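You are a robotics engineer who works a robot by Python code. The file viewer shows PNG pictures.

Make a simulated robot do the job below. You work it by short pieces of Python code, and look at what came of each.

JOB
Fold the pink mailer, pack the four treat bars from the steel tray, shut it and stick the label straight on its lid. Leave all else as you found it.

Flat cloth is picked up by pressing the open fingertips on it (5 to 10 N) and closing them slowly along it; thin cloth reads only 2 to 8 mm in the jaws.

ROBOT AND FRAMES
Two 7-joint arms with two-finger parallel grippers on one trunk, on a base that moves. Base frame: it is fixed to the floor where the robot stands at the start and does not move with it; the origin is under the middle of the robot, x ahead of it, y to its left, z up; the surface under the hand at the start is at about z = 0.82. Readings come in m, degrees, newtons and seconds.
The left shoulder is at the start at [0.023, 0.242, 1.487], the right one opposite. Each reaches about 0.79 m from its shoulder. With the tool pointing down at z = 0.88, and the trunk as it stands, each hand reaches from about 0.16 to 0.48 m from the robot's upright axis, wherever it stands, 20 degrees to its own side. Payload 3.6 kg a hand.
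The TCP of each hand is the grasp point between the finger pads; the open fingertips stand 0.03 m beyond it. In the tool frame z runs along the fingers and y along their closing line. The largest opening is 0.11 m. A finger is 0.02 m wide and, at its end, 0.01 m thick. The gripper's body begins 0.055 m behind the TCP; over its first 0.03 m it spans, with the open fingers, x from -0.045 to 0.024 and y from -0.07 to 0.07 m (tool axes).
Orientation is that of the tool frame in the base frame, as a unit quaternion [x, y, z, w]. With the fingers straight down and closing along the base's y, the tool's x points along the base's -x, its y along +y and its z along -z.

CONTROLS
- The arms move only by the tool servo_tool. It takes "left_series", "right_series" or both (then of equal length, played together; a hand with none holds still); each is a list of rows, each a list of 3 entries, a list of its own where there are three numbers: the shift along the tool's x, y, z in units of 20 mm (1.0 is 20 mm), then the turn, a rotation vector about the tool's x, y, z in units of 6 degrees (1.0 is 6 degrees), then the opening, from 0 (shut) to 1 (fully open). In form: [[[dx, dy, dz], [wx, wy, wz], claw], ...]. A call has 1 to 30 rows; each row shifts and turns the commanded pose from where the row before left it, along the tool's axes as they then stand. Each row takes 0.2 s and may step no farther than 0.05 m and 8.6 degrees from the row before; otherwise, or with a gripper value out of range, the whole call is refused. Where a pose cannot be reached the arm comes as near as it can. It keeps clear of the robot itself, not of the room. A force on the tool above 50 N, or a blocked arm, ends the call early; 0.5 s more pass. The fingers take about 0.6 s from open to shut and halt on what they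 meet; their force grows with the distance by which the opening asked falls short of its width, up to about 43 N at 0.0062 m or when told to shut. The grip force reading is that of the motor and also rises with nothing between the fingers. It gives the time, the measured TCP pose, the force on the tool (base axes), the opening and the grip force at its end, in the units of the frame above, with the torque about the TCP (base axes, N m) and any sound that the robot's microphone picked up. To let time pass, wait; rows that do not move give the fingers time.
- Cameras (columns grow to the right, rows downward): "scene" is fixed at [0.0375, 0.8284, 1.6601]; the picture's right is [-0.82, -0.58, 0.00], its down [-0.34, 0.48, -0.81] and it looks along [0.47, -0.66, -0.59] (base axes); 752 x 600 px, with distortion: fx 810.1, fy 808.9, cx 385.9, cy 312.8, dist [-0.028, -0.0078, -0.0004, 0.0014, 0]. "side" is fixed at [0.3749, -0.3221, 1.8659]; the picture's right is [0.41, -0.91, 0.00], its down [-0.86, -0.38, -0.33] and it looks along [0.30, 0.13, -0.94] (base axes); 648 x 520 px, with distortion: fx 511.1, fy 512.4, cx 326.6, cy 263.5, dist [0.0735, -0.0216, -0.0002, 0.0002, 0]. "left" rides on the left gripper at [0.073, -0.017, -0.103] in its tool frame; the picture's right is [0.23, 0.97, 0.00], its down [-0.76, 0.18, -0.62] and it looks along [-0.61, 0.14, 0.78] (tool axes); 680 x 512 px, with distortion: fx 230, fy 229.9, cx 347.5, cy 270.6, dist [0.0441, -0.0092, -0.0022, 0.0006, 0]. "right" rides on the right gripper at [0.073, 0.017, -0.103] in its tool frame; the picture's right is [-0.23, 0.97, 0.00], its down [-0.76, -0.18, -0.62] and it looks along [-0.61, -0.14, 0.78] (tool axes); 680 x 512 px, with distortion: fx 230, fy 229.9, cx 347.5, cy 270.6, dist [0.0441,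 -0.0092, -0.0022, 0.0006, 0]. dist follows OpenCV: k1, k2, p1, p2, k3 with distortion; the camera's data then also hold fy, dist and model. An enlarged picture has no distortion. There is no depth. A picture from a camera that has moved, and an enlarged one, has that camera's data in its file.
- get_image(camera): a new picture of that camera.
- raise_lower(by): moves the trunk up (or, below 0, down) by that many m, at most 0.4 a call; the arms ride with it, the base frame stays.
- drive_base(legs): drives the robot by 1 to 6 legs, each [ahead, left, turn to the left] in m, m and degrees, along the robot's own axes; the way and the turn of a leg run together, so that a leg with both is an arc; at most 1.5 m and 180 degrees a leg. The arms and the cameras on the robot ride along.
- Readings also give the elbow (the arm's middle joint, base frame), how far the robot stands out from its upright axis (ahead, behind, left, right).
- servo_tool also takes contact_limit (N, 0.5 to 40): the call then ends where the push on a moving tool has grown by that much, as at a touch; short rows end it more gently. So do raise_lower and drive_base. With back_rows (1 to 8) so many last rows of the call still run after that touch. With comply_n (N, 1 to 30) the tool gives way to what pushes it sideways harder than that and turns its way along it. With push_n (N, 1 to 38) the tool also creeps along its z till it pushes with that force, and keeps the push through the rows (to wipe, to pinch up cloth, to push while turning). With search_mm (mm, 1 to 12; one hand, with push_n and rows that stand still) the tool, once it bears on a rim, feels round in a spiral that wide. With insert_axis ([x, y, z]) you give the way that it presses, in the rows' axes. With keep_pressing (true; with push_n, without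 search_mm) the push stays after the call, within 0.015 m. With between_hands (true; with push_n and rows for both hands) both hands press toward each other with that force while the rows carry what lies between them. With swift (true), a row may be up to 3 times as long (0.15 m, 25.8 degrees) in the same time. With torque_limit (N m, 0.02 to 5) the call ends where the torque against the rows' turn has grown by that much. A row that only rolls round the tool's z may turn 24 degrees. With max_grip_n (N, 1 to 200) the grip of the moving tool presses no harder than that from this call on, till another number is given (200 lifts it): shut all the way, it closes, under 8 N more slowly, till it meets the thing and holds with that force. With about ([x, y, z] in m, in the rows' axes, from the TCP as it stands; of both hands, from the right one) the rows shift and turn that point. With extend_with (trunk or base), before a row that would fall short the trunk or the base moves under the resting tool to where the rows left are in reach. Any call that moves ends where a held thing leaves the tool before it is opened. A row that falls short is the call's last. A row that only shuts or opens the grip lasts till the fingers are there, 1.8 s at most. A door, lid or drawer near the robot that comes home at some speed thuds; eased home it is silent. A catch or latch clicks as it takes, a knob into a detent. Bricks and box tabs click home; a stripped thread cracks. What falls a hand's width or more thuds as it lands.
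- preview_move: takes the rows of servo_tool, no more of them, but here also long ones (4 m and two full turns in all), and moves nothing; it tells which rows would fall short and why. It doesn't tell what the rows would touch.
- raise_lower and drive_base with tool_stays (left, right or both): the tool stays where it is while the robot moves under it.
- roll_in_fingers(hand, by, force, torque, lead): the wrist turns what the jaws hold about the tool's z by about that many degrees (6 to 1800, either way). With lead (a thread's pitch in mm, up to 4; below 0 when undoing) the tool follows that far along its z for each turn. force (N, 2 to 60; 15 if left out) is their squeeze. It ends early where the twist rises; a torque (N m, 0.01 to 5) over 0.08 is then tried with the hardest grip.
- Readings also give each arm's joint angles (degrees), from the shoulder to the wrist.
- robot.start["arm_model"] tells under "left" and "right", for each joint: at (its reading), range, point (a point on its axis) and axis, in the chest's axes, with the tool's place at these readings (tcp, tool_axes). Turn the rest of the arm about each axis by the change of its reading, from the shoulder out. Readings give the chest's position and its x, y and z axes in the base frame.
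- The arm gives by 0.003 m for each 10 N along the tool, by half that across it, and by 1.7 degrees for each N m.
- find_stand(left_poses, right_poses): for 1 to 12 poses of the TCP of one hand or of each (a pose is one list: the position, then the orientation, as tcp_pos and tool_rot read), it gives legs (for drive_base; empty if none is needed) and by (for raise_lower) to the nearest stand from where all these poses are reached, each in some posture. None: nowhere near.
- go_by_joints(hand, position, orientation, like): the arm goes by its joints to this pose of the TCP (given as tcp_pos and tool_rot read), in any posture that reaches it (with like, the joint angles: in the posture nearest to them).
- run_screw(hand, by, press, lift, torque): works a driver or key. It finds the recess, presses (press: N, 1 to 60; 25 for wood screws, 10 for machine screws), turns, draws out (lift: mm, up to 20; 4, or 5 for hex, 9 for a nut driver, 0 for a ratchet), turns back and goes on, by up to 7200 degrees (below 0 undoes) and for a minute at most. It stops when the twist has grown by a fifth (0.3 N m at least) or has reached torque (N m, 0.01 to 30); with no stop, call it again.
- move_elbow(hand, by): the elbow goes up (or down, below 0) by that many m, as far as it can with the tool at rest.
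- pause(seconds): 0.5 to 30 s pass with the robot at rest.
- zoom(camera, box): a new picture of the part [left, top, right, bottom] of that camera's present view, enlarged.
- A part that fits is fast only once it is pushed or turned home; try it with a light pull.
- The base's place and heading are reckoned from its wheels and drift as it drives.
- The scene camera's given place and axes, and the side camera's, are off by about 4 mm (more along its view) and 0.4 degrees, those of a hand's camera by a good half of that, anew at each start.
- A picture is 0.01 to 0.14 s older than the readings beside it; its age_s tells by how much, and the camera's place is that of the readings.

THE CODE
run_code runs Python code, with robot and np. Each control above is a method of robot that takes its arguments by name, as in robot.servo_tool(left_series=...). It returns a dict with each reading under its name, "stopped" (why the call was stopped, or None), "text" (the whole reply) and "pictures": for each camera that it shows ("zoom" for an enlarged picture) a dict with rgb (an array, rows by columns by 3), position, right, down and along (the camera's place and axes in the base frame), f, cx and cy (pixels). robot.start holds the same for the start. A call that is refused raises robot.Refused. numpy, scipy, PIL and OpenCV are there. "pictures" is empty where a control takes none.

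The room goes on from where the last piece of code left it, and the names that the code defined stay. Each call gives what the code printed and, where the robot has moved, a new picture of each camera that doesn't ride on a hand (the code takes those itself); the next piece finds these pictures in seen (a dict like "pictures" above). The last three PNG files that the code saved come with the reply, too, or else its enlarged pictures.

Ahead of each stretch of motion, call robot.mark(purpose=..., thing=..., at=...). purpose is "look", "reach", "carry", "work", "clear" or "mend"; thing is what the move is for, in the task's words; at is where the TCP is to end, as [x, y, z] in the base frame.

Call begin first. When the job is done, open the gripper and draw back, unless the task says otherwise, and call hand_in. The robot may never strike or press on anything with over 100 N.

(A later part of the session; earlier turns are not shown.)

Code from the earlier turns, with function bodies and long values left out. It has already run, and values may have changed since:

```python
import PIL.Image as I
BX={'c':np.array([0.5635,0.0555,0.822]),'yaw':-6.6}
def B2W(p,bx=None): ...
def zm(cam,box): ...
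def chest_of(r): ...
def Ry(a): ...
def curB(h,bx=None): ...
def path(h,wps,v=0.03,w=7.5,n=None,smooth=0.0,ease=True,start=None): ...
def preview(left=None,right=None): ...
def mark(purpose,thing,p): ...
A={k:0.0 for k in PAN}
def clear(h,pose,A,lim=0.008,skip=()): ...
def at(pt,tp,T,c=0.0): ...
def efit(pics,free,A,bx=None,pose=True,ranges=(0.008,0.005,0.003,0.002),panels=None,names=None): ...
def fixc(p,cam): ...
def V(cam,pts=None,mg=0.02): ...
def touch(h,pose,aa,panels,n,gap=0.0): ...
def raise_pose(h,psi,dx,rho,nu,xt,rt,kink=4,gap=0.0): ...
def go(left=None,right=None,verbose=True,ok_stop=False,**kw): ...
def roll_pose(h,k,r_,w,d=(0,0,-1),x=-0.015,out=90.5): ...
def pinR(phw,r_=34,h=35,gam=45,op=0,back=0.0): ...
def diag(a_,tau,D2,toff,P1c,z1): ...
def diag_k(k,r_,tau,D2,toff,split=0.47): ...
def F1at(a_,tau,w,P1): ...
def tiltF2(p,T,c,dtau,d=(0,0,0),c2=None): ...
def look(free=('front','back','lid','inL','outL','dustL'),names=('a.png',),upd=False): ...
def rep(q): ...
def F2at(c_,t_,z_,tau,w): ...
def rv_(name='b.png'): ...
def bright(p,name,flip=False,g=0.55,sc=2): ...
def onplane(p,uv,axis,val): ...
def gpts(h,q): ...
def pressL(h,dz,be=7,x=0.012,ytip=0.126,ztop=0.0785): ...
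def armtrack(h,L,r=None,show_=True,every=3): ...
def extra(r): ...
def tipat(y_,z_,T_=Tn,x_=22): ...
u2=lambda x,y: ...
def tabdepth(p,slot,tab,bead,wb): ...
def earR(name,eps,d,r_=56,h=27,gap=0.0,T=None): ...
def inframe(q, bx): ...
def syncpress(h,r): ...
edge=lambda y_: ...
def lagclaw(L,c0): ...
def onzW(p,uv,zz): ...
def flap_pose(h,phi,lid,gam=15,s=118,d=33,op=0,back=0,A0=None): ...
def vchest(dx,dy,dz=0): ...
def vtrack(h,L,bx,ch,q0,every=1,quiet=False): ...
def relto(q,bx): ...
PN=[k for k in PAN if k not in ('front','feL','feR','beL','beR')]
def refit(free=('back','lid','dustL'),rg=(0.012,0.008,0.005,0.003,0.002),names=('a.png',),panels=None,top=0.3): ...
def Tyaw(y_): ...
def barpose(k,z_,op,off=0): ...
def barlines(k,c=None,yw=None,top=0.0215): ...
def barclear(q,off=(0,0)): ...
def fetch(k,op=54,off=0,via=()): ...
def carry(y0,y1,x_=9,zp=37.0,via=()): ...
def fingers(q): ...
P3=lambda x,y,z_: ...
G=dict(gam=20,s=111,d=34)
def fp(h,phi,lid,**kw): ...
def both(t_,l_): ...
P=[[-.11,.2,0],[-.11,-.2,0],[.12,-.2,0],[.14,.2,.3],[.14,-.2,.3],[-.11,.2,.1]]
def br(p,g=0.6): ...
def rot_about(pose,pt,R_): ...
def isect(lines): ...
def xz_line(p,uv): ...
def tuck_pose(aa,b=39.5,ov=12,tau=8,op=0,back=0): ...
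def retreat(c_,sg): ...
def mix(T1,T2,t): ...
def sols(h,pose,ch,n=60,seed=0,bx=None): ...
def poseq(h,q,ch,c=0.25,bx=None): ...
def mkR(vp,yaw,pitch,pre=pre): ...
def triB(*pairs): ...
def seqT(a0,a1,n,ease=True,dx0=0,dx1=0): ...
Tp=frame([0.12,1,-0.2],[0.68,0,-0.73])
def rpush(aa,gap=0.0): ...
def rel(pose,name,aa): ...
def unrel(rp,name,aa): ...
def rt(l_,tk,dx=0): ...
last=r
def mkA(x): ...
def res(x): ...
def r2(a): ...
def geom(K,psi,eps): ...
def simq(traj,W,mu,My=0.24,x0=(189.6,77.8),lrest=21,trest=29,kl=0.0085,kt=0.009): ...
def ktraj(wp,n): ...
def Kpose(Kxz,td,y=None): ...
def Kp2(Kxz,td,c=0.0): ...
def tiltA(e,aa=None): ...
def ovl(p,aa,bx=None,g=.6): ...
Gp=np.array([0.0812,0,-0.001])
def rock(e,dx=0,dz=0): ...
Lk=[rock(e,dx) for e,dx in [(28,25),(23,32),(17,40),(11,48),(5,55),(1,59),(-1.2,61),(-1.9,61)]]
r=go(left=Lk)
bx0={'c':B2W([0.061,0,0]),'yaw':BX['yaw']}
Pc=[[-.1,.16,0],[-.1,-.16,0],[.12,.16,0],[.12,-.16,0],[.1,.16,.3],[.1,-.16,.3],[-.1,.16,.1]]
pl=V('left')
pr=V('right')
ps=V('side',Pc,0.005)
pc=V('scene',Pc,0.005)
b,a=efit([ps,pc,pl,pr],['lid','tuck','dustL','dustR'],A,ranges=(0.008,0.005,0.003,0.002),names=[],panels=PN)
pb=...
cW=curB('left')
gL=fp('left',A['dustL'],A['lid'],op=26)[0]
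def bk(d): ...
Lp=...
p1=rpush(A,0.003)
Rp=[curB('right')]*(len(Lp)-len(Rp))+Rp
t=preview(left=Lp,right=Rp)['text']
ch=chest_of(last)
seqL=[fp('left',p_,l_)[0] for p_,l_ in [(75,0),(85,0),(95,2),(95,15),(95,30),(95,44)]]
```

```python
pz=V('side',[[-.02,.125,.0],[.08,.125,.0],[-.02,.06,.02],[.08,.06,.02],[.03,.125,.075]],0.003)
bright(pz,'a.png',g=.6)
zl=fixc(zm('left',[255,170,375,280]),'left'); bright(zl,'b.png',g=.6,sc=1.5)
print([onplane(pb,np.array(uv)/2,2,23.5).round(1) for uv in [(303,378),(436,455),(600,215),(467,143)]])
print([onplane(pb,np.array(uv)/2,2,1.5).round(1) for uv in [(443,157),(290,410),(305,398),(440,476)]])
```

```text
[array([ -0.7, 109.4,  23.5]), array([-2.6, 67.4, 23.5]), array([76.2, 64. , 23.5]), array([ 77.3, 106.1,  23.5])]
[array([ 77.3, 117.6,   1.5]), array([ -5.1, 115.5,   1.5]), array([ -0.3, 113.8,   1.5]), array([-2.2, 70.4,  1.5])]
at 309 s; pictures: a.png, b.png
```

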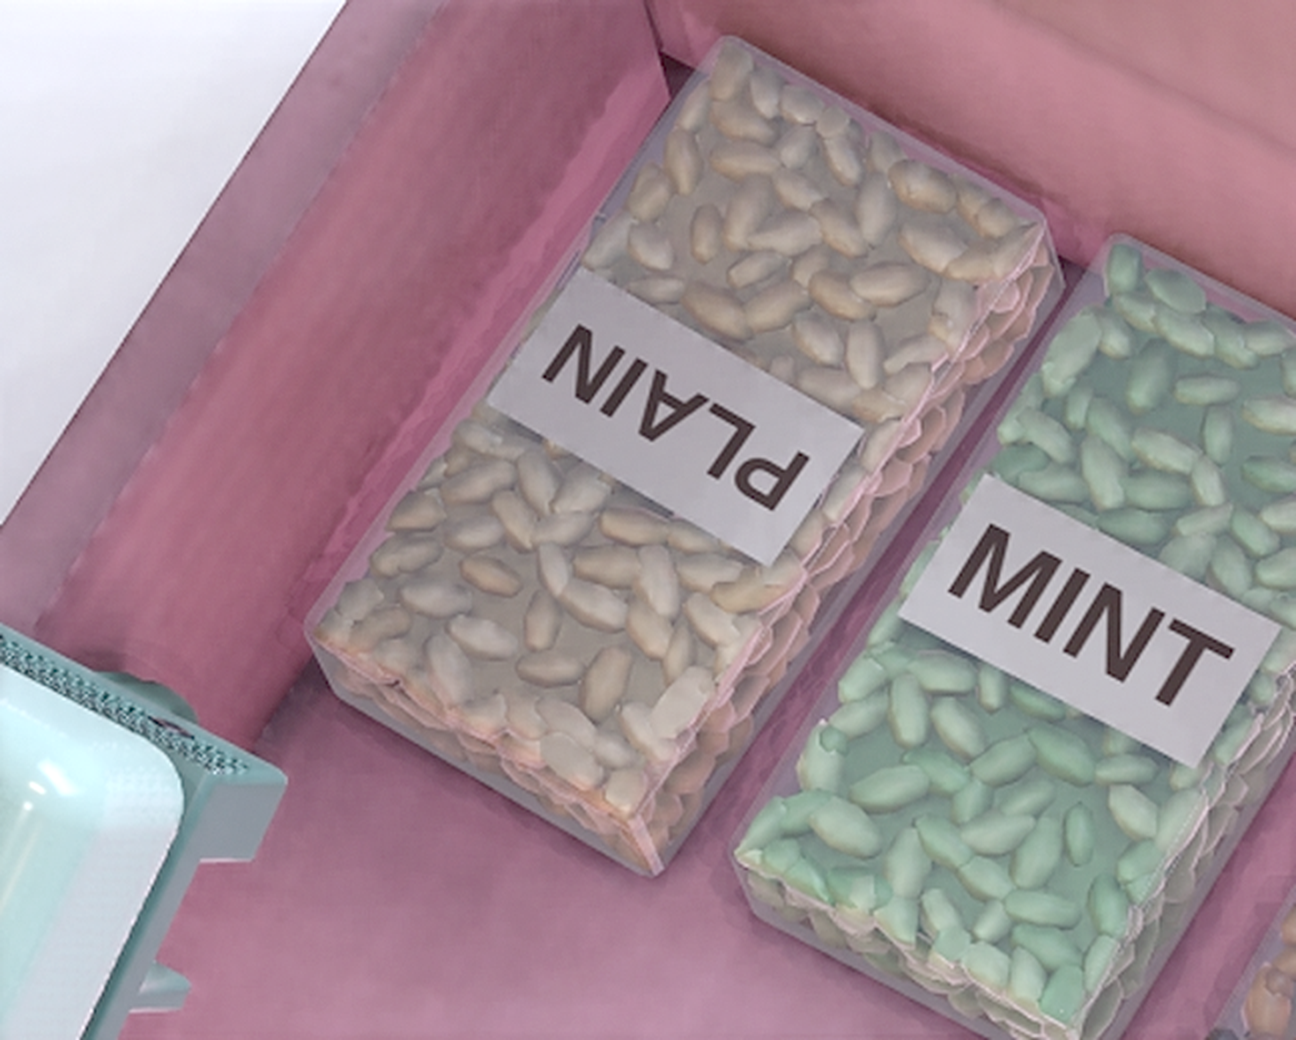

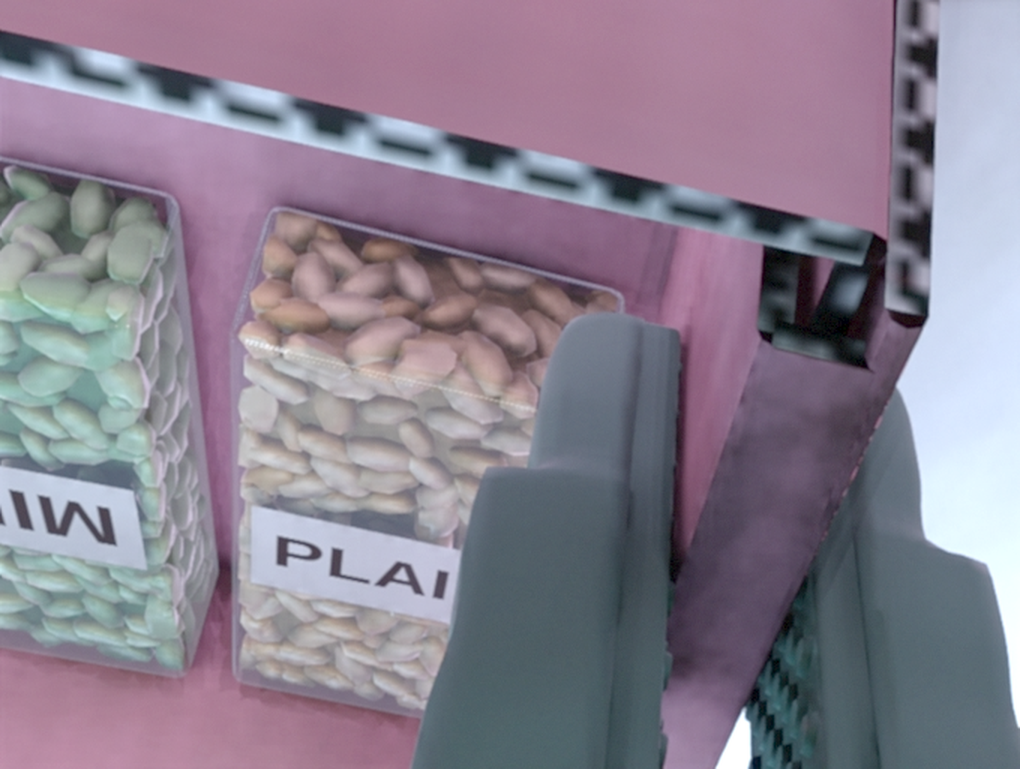

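```python
cW=curB('left'); T_=cW[1]; c60=62/110; yc=0.1205
def tipat(x,dy,z_,c=c60): return at([x/1000,yc+dy/1000,z_/1000],[0,0,.03],T_,c)
print(((cW[0]+T_[:,2]*.03)*1000).round(1),T_[:,2])
Ln=[(cW[0],T_,c60),tipat(-27,0,34),tipat(-23,0,18),tipat(-18,0,11),tipat(-12.5,0,10.5),tipat(-9.5,-1.5,10.5),tipat(-8,-5,10.5),tipat(-7.5,-9,10.5),tipat(-14,-10,13),tipat(-24,-8,30)]
print([sorted([(k,float(v)) for k,v in clear('left',q,A,0.012).items()],key=lambda k:k[1])[:2] for q in Ln[3:8:2]])
t=preview(left=Ln)['text']
mark('mend','PLAIN treat bar',Ln[7][0])
if 'every row' in t:
    r=go(left=Ln); extra(r)
    pz=V('side',[[-.02,.125,.0],[.08,.125,.0],[-.02,.03,.02],[.08,.03,.02],[.03,.125,.075]],0.003); bright(pz,'a.png',g=.6,sc=1.3)
    zl=fixc(zm('left',[210,150,400,310]),'left'); bright(zl,'b.png',g=.6,sc=1.3)
```

```text
[-29.4 122.4  42.3] [ 0.373 -0.003 -0.928]
[[('body/topL', 5.5), ('f-/base', 5.8)], [('body/topL', 4.9), ('f-/base', 5.3)], [('body/topL', 5.2), ('f-/base', 5.3)]]
every row is in reach
t 311.6 stopped: None
  left B [-33.5 113.6  58.3] F [-0.76  0.75  0.  ] M [-0.001  0.02   0.01 ] w 0.0621 ff 0.1 q [55.7, 27.6, -84.1, 104.7, 62.3, -99.4, 111.4]
  right B [   4.9 -222.6  199.7] F [-0.59 -0.14  0.5 ] M [-0.018 -0.021 -0.01 ] w 0.0 ff 30.1 q [82.1, 55.8, -112.4, 75.0, -14.9, 74.1, -7.1]
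  >> left joints allow a turn about the tool's z of: [310.0, -110.0]
  >> stops so far: 1, the hardest at 76 N
['stops so far: 1, the hardest at 76 N']
at 312 s; pictures: scene, side, a.png, b.png
```

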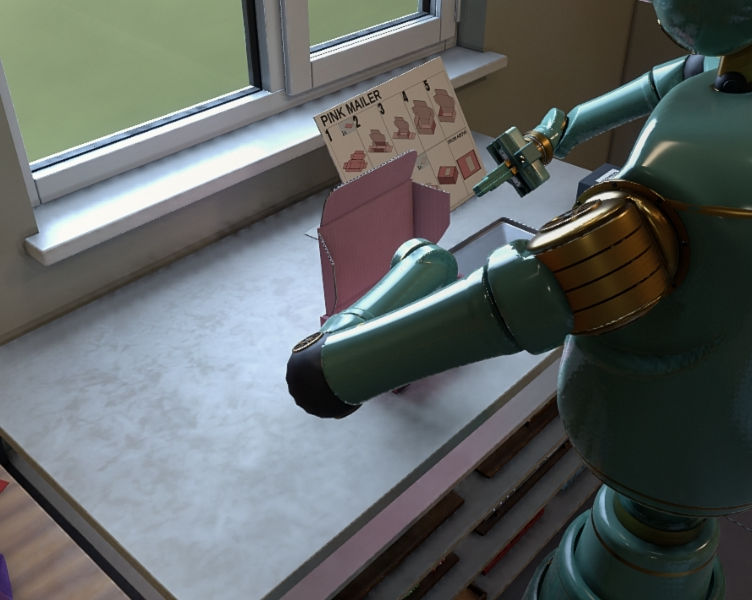

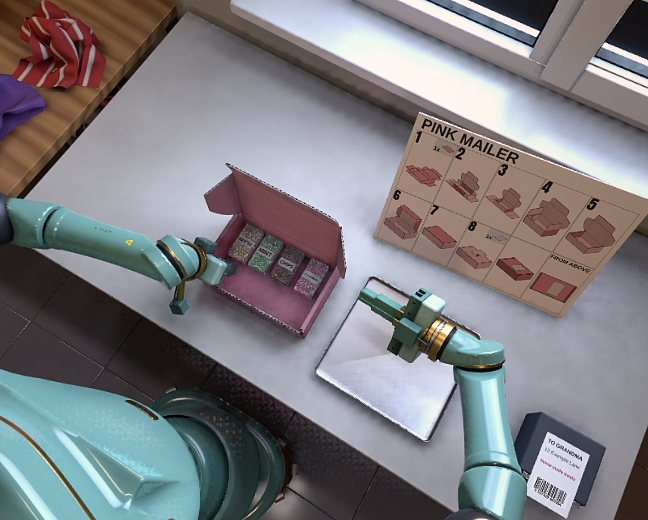

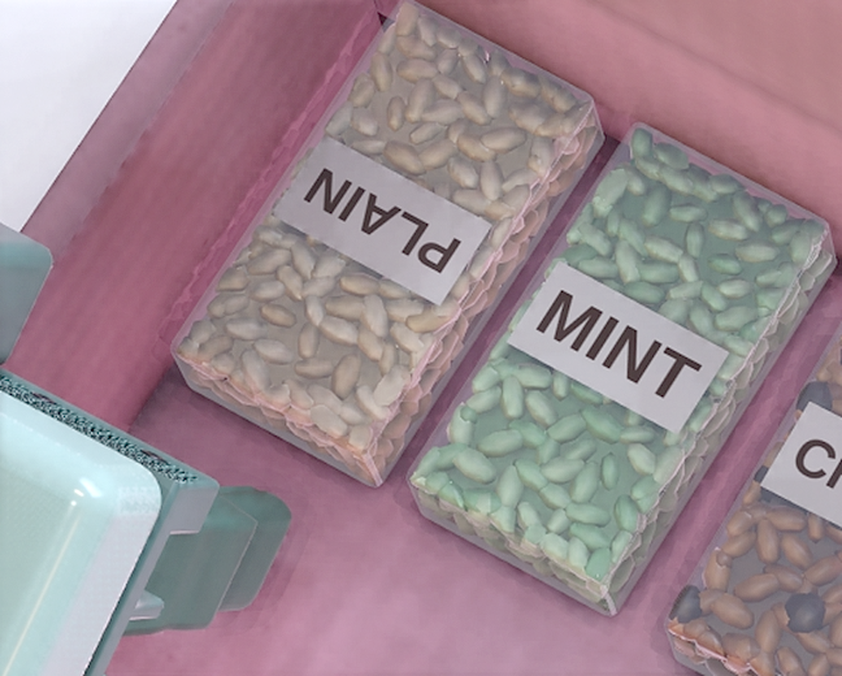

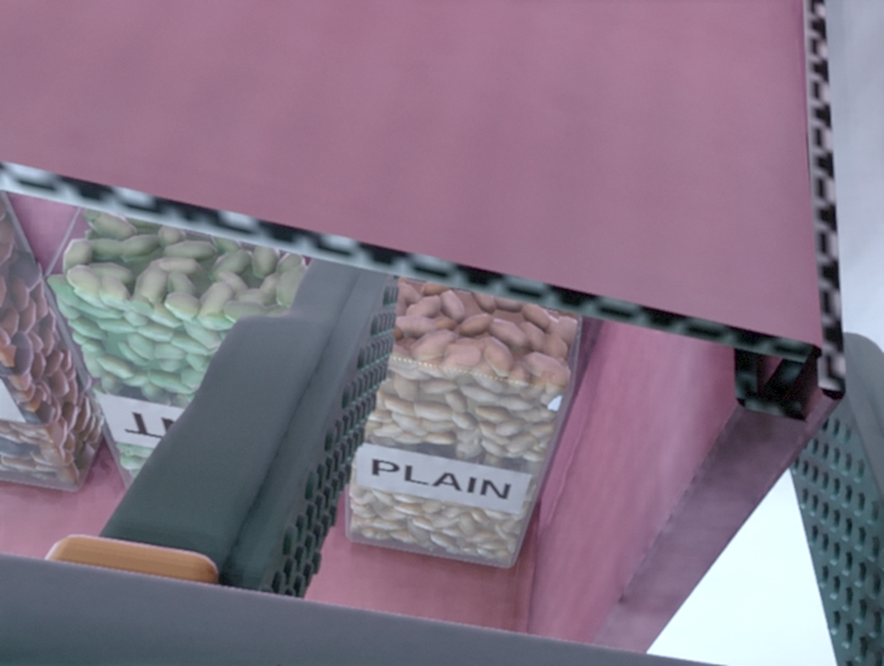

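```python
pl=V('left'); pr=V('right'); ps=V('side',Pc,0.005); pc=V('scene',Pc,0.005)
b,a=efit([ps,pc,pl,pr],['lid','tuck','dustL','dustR'],A,ranges=(0.005,0.003,0.002),names=[],panels=PN); BX.update(b); A.update(a)
print('PLAIN top',[onplane(pz,np.array(uv)/1.3,2,23.5).round(1) for uv in [(171,349),(364,462),(597,98),(402,-3)]])
print('MINT top',[onplane(pz,np.array(uv)/1.3,2,23.5).round(1) for uv in [(408,480),(603,590),(830,218),(634,121)]])
print('floor',[onplane(pz,np.array(uv)/1.3,2,1.5).round(1) for uv in [(135,424),(172,368),(187,385),(379,488),(383,22)]])
print('left cam',[onplane(zl,np.array(uv)/1.3,2,23.5).round(1) for uv in [(571,390),(514,568),(347,543)]], [onplane(zl,np.array(uv)/1.3,2,1.5).round(1) for uv in [(584,320),(602,323),(541,505)]])
zl2=fixc(zm('left',[300,205,360,300]),'left'); bright(zl2,'a.png',g=.6,sc=1.6)
```

```text
shift [1.8 0.3] dyaw -0.95 {'lid': -0.1, 'tuck': 19.4, 'dustL': 63.5, 'dustR': 53.6} n 331 med 0.42
PLAIN top [array([ -0. , 108. ,  23.5]), array([-1.4, 66.4, 23.5]), array([78.6, 66.8, 23.5]), array([ 78.4, 108.3,  23.5])]
MINT top [array([-0.5, 57.8, 23.5]), array([-1.2, 16.8, 23.5]), array([79. , 17.8, 23.5]), array([78. , 58.5, 23.5])]
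floor [array([-10.5, 113.8,   1.5]), array([  1.9, 113.8,   1.5]), array([  0.4, 109.7,   1.5]), array([ 0.6, 68.4,  1.5]), array([ 79. , 116.7,   1.5])]
left cam [array([ -4.3, 110.7,  23.5]), array([ 72.4, 111.7,  23.5]), array([74.6, 71.4, 23.5])] [array([  2.3, 112.4,   1.5]), array([  2. , 115.9,   1.5]), array([ 78.1, 116.8,   1.5])]
at 312 s; pictures: a.png
```

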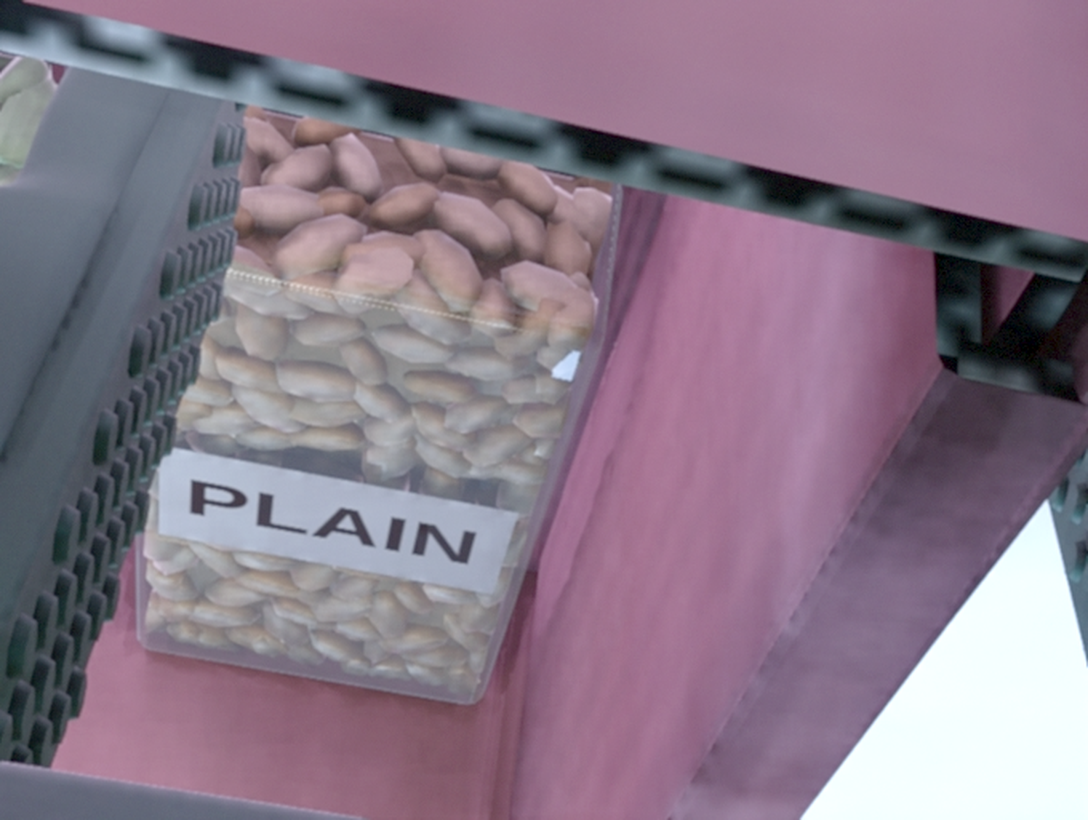

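```python
T_=curB('left')[1]; yc=0.1135
Ln=[tipat(-20,0,17),tipat(-15,0,11),tipat(-10,0,10.5),tipat(-7.5,-1,10.5),tipat(-5.5,-3,10.5),tipat(-3.5,-5.5,10.5),tipat(-1.5,-8,10.5),tipat(-1.5,-8.5,10.5),tipat(-9,-8.5,13),tipat(-19,-6,30)]
t=preview(left=Ln)['text']
mark('mend','PLAIN treat bar',Ln[7][0])
if 'every row' in t:
    r=go(left=Ln); extra(r)
    pl=V('left'); pr=V('right'); ps=V('side',Pc,0.005); pc=V('scene',Pc,0.005)
    b,a=efit([ps,pc,pl,pr],['lid','tuck','dustL','dustR'],A,ranges=(0.01,0.006,0.003,0.002),names=[],panels=PN); BX.update(b); A.update(a)
    pz=V('side',[[-.02,.125,.0],[.08,.125,.0],[-.02,.03,.02],[.08,.03,.02],[.03,.125,.075]],0.003); bright(pz,'a.png',g=.6,sc=1.3)
    zl=fixc(zm('left',[290,195,380,300]),'left'); bright(zl,'b.png',g=.6,sc=1.3)
```

```text
every row is in reach
t 314.0 stopped: None
  left B [-28.9 108.6  59. ] F [0.04 0.71 0.2 ] M [ 0.009  0.011 -0.01 ] w 0.0621 ff 0.0 q [55.7, 26.4, -83.1, 102.7, 62.4, -99.1, 110.0]
  right B [   7.  -222.8  199.6] F [0.17 0.32 0.3 ] M [-0.01  -0.001 -0.01 ] w 0.0 ff 30.3 q [82.1, 55.8, -112.4, 75.0, -14.9, 74.1, -7.1]
  >> left joints allow a turn about the tool's z of: [310.0, -110.0]
  >> stops so far: 1, the hardest at 76 N
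['stops so far: 1, the hardest at 76 N']
shift [6.2 0.3] dyaw -2.28 {'lid': 0.0, 'tuck': 19.4, 'dustL': 63.3, 'dustR': 53.9} n 323 med 0.38
at 314 s; pictures: scene, side, a.png, b.png
```

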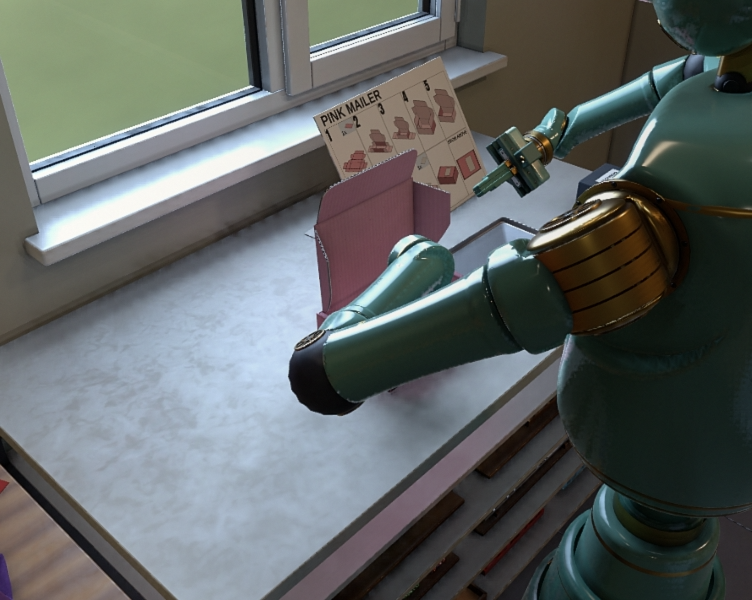

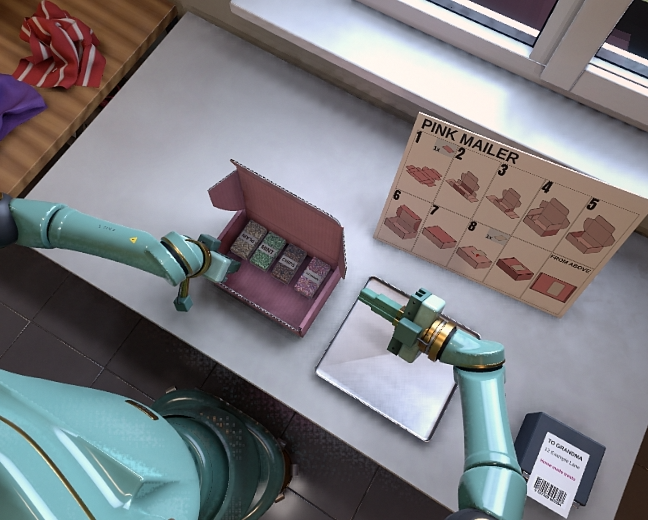

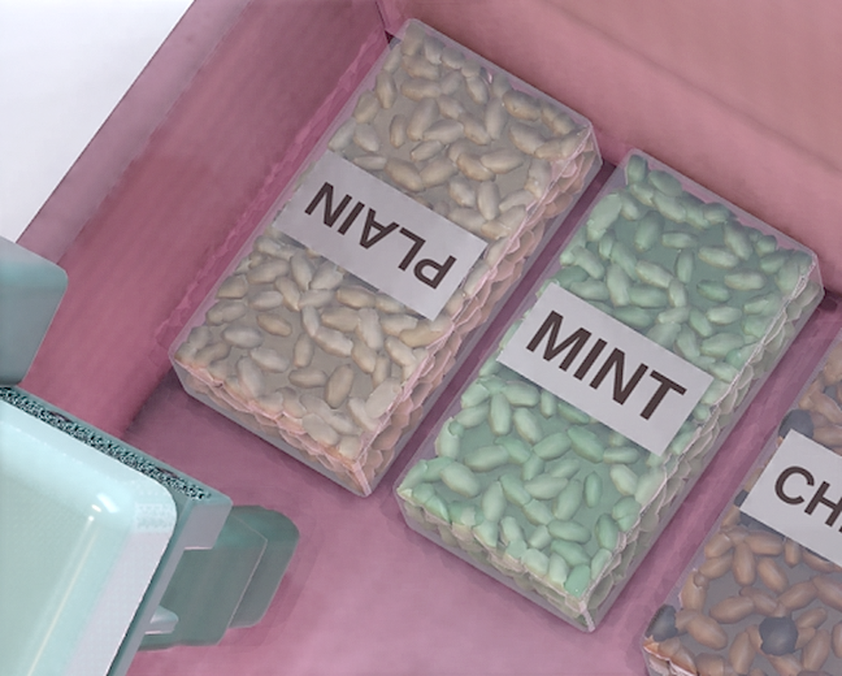

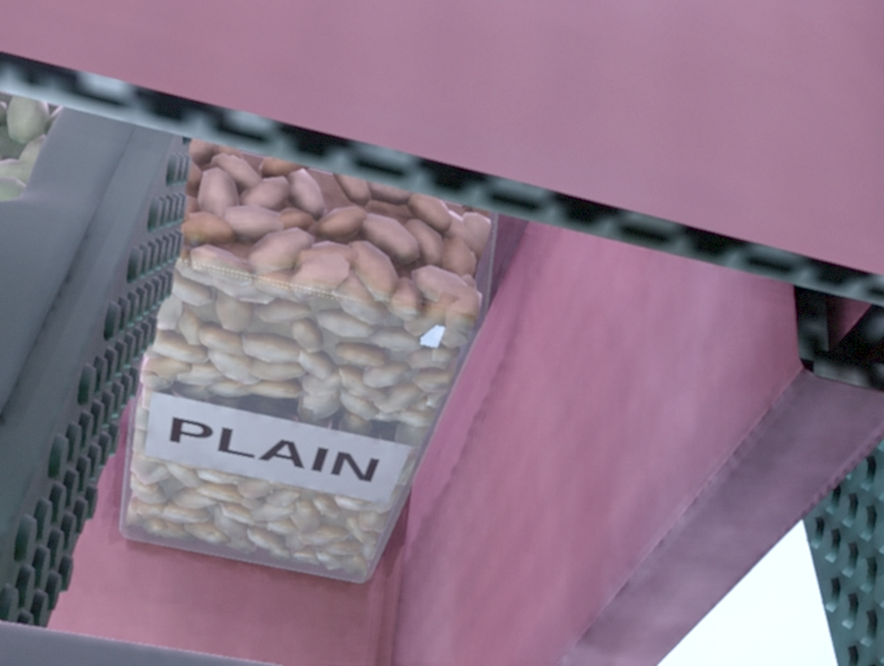

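```python
cW=curB('left'); gL=fp('left',A['dustL'],A['lid'],op=26)[0]
Lp=path('left',[(cW[0]-cW[1][:,2]*0.06+[0,0.008,0],cW[1],56/110),(np.array([-0.032,0.133,0.2]),mix(cW[1],gL[1],0.55),30/110),(bk(52)[0]+[-0.012,0,-0.004],gL[1],26/110),bk(34),gL],v=0.028,w=7,smooth=0.6)
Lp=[(q[0],q[1],max(q[2],(62/110 if i<3 else 0))) for i,q in enumerate(Lp)]
for q in Lp: print((q[0]*1000).round(0),round(q[2]*110),sorted([(k,float(v)) for k,v in clear('left',q,A,0.02).items()],key=lambda k:k[1])[:3])
p1=rpush(A,0.003)
Rp=path('right',[(p1[0]-Tp[:,2]*0.025,Tp,0),p1],v=0.018,w=7,smooth=0.6)
Rp=[curB('right')]*(len(Lp)-len(Rp))+Rp
t=preview(left=Lp,right=Rp)['text']
mark('reach','dust flaps of the mailer',gL[0])
if 'every row' in t:
    r=go(left=Lp,right=Rp)
    zl=fixc(zm('left',[240,150,440,340]),'left'); pr=V('right')
    I.fromarray(np.hstack([br(zl)['rgb'],ovl(zl,A)])).save('a.png'); I.fromarray(ovl(pr,A)).save('b.png')
```

```text
[-45. 107.  70.] 62 [('f+/outL', 12.9), ('f+/topL', 14.2), ('f+/feL', 15.4)]
[-55. 110.  93.] 62 [('f+/outL', 16.3), ('f+/topL', 17.7), ('f+/feL', 18.9)]
[-60. 114. 117.] 62 []
[-53. 119. 141.] 48 []
[-45. 125. 165.] 41 []
[-36. 130. 188.] 34 []
[-24. 135. 210.] 29 []
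[ -8. 140. 230.] 28 [('f+/dustL', 15.8)]
[  9. 144. 247.] 26 []
[ 27. 142. 244.] 26 [('f+/dustL', 16.0), ('f-/dustL', 18.2)]
[ 40. 137. 224.] 26 [('f+/dustL', 11.3), ('f-/dustL', 11.3)]
[ 45. 135. 212.] 26 [('f+/dustL', 11.3), ('f-/dustL', 11.3)]
every row is in reach
t 316.9 stopped: None
  left B [ 46.5 135.6 213.1] F [-0.32  0.16  1.  ] M [0.   0.   0.02] w 0.0264 ff 0.1 q [69.5, 33.7, -68.3, 101.5, 85.2, -94.7, 63.4]
  right B [  60.3 -177.   196.6] F [ 0.01 -0.1  -0.2 ] M [-0.019 -0.012  0.   ] w 0.0 ff 29.9 q [80.2, 46.1, -109.0, 66.7, -11.2, 69.7, -3.6]
  >> left joints allow a turn about the tool's z of: [230.0, -110.0]
  >> right joints allow a turn about the tool's z of: [190.0, -190.0]
  >> stops so far: 1, the hardest at 76 N
at 317 s; pictures: scene, side, a.png, b.png
```

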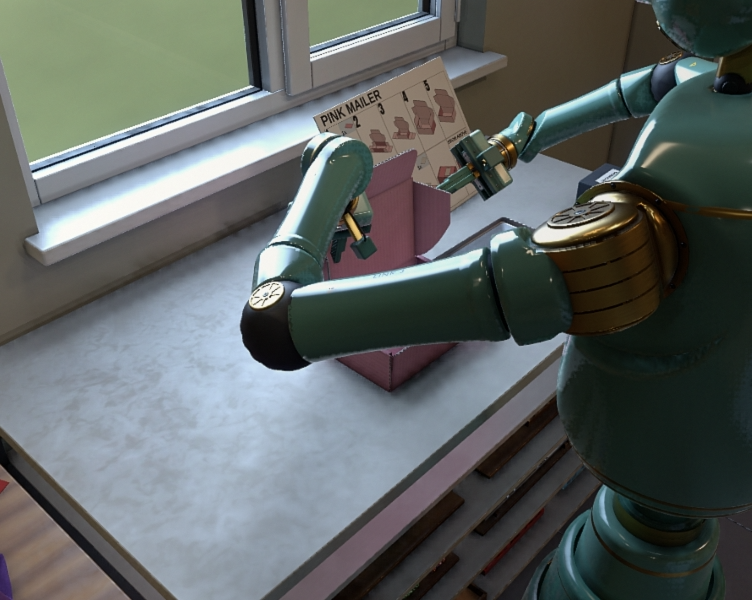

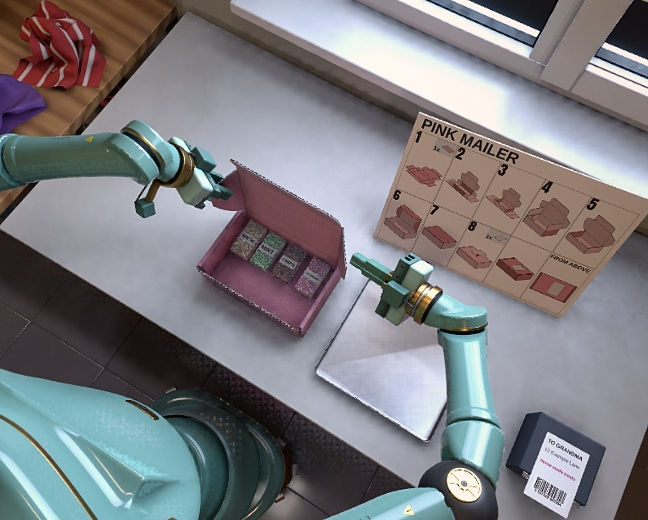

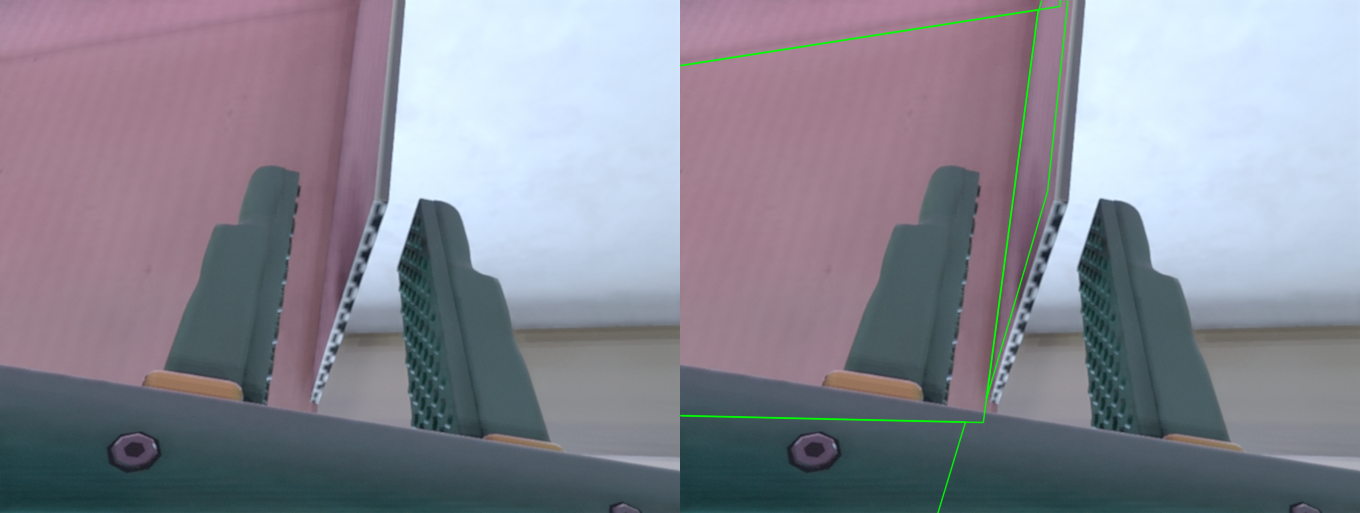

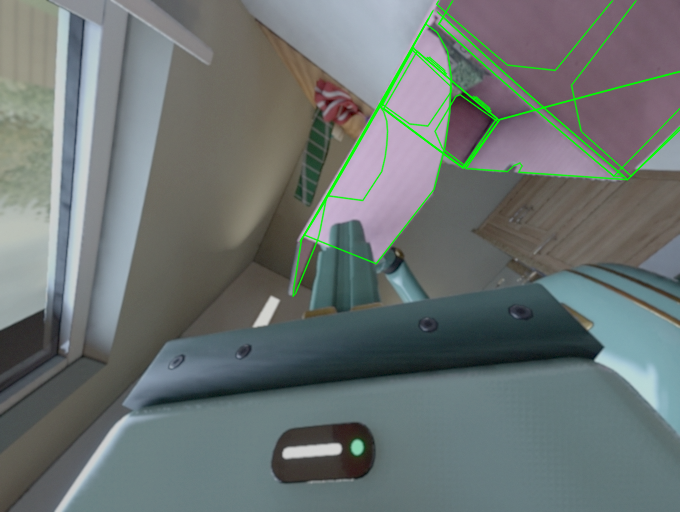

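```python
c_=curB('left')
r=go(left=[(c_[0]+[0,0.001,0],c_[1],0.0)],max_grip_n=200)
assert r['left_gripper_width']>0.001
A['dustL']=63.0
RL=rel(curB('left'),'dustL',A); print((RL[0]+RL[1][:,2]*.03)*1000)
st=[(0.3,65,56,0),(1.5,69.5,62,-.5),(3.5,75,69,-1),(6,80.5,76,-1.5),(9,86,83,-2.2),(12,91,89.5,-3),(15,94,93,-3.5),(17,95,94,-3.5)]
AA=[dict(A,lid=l_,dustL=x,dustR=y) for l_,x,y,g_ in st]
L1=[unrel(RL,'dustL',aa) for aa in AA]; R1=[rpush(aa,s_[3]/1000) for aa,s_ in zip(AA,st)]
t=preview(left=L1,right=R1)['text']
mark('work','dust flaps of the mailer',R1[-1][0])
if 'every row' in t:
    r=go(left=L1,right=R1); A.update(AA[-1])
    pl=V('left'); pr=V('right'); ps=V('side',P,0.01); pc=V('scene',P,0.01)
    b,a=efit([ps,pc,pl,pr],['lid','dustR','dustL'],A,ranges=(0.008,0.005,0.003,0.002),names=[],panels=PN)
    I.fromarray(np.hstack([ovl(pl,a,b),ovl(pr,a,b)])).save('a.png'); I.fromarray(np.hstack([ps['rgb'],ovl(ps,a,b)])).save('b.png')
```

```text
t 317.7 stopped: None
  left B [ 47.3 135.2 212.5] F [-0.12 -1.43 -0.6 ] M [-0.321 -0.012 -0.01 ] w 0.0017 ff 42.9 q [69.3, 34.0, -68.0, 101.7, 85.3, -94.3, 63.1]
  right B [  60.3 -177.2  196.6] F [-0.48 -0.16  0.4 ] M [ 0.069  0.009 -0.03 ] w 0.0 ff 30.5 q [80.2, 46.2, -109.0, 66.8, -11.2, 69.7, -3.6]
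  >> left joints allow a turn about the tool's z of: [230.0, -110.0]
  >> stops so far: 1, the hardest at 76 N
[263.5   147.954  -0.714]
every row is in reach
t 319.7 stopped: None
  left B [  1.6 108.8 195.3] F [-0.32  1.67  0.  ] M [-0.04   0.075  0.07 ] w 0.0018 ff 42.5 q [63.5, 27.9, -77.6, 116.4, 60.0, -116.0, 122.4]
  right B [  10.  -139.4  180.7] F [-0.15 -1.94 -0.9 ] M [ 0.005 -0.04   0.   ] w 0.0 ff 30.0 q [78.6, 50.5, -109.7, 83.1, -5.1, 55.0, -4.6]
  >> left joints allow a turn about the tool's z of: [330.0, -110.0]
  >> right joints allow a turn about the tool's z of: [200.0, -200.0]
  >> stops so far: 1, the hardest at 76 N
shift [-1.8 -0.4] dyaw -1.77 {'lid': 17.3, 'dustR': 98.0, 'dustL': 96.0} n 173 med 0.66
at 320 s; pictures: scene, side, a.png, b.png
```

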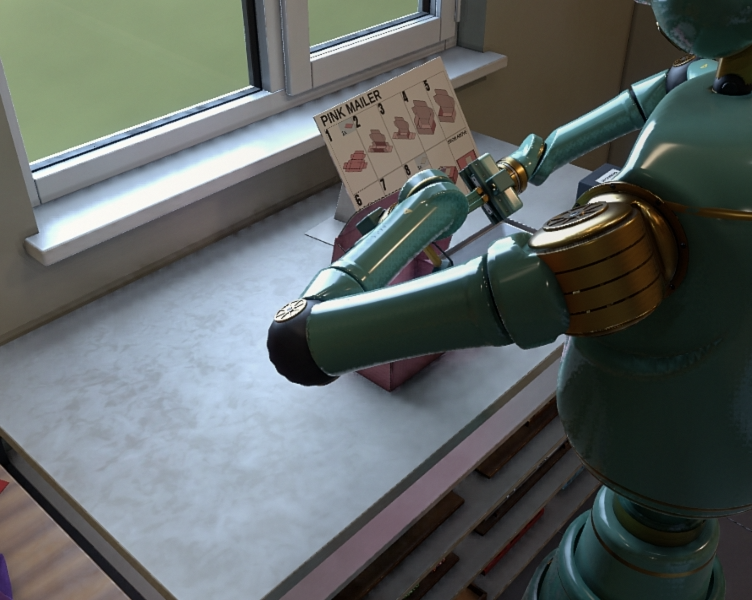

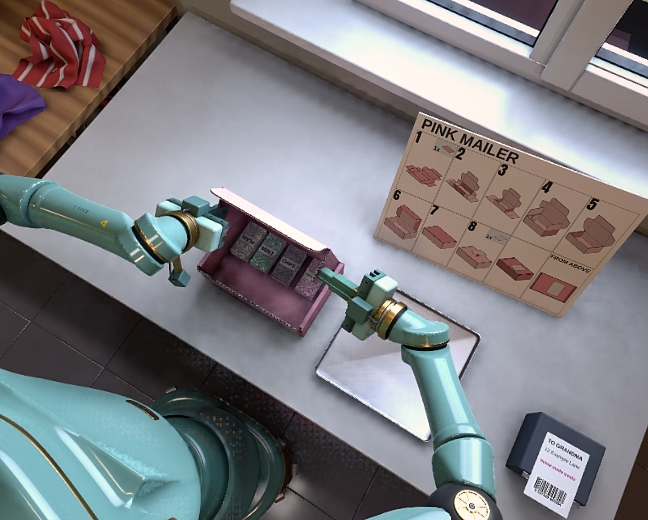

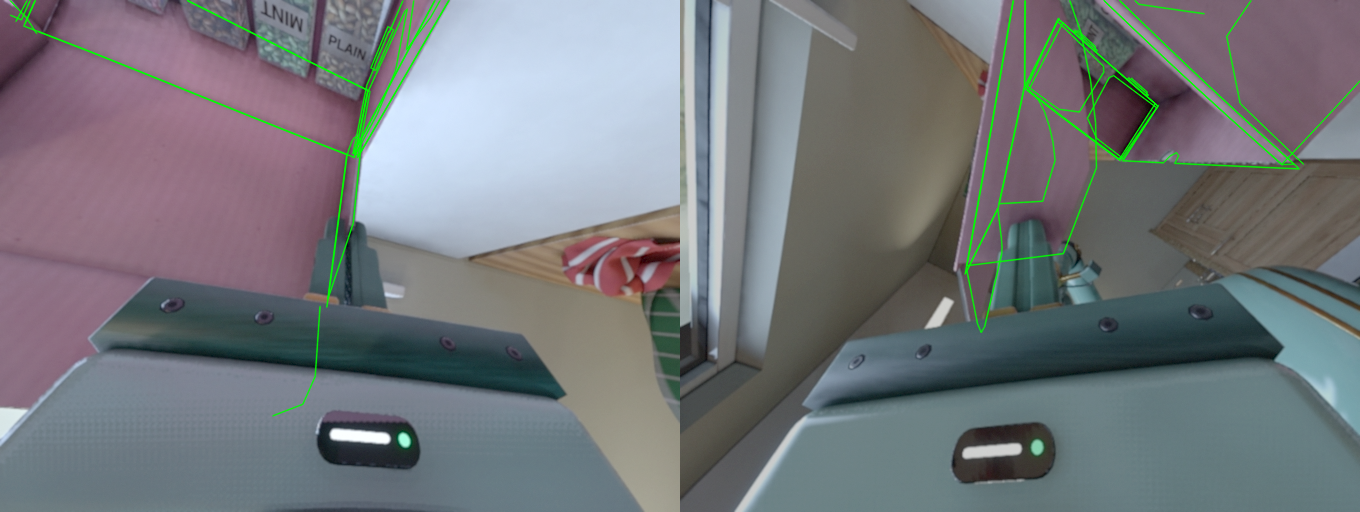

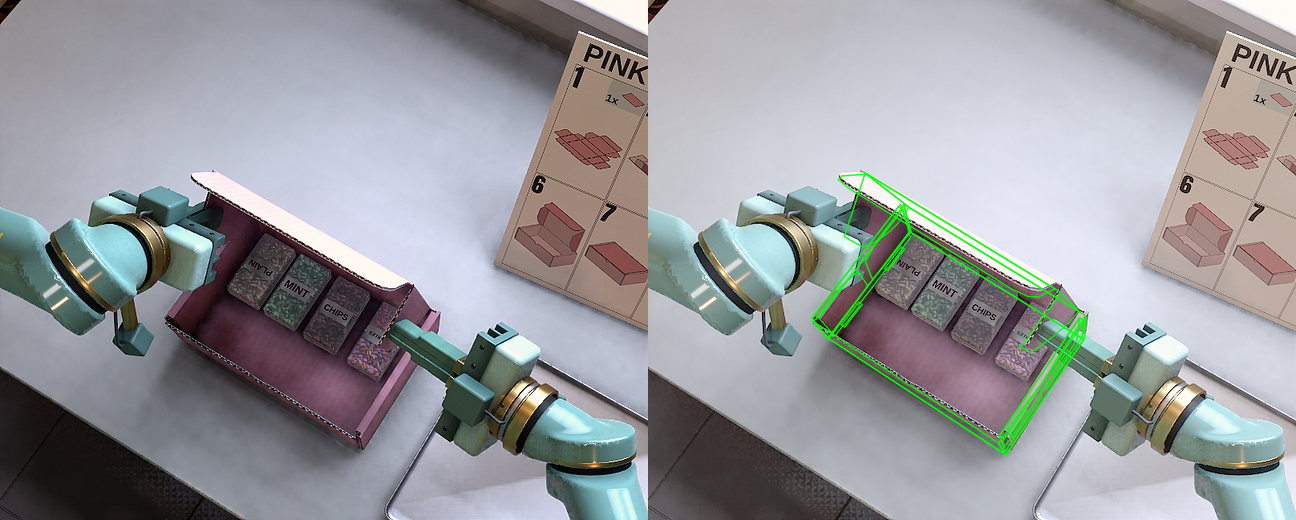

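```python
st=[19,24,30,36,41.5,45,46]
AA=[dict(A,lid=l_) for l_ in st]
L1=[unrel(RL,'dustL',aa) for aa in AA]; R1=[rpush(aa,-0.003) for aa in AA]
print(A['back'],round(gpts('right',R1[-1])[:,2].min()*1000),round(gpts('left',L1[-1])[:,2].min()*1000),clear('left',L1[-1],AA[-1],0.03))
t=preview(left=L1,right=R1)['text']
mark('work','lid of the mailer',L1[-1][0])
if 'every row' in t:
    r=go(left=L1,right=R1); A.update(AA[-1])
    pl=V('left'); pr=V('right'); ps=V('side',P,0.01); pc=V('scene',P,0.01)
    a0=dict(A,back=90,lid=43.5)
    b,a=efit([ps,pc,pl,pr],['lid','tuck'],a0,ranges=(0.008,0.005,0.003,0.002),names=[],panels=PN)
    I.fromarray(np.hstack([ovl(pl,a,b),ovl(pr,a,b)])).save('a.png'); I.fromarray(np.hstack([ps['rgb'],ovl(ps,a,b)])).save('b.png'); I.fromarray(ovl(pc,a,b)).save('c.png')
```

```text
87.5 55 73 {'f+/lid': np.float64(25.1), 'f+/dustL': np.float64(0.0), 'f-/lid': np.float64(24.2), 'f-/dustL': np.float64(0.0), 'body/tuck': np.float64(12.2)}
every row is in reach
t 321.5 stopped: None
  left B [-46.7 109.2 139.9] F [0.78 1.72 3.1 ] M [ 0.159 -0.141  0.18 ] w 0.0018 ff 43.1 q [51.4, 29.1, -97.2, 117.3, 9.5, -114.5, 138.6]
  right B [ -29.5 -139.9  134.1] F [-0.55 -1.99  0.1 ] M [-0.011  0.009  0.   ] w 0.0 ff 30.0 q [70.3, 51.9, -108.1, 85.3, -4.0, 53.2, -11.8]
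  >> left joints allow a turn about the tool's z of: [360.0, -110.0]
  >> right joints allow a turn about the tool's z of: [210.0, -190.0]
  >> stops so far: 1, the hardest at 76 N
shift [7.6 0.7] dyaw 1.59 {'lid': 44.1, 'tuck': 16.9} n 239 med 0.46
at 321 s; pictures: scene, side, a.png, b.png, c.png
```

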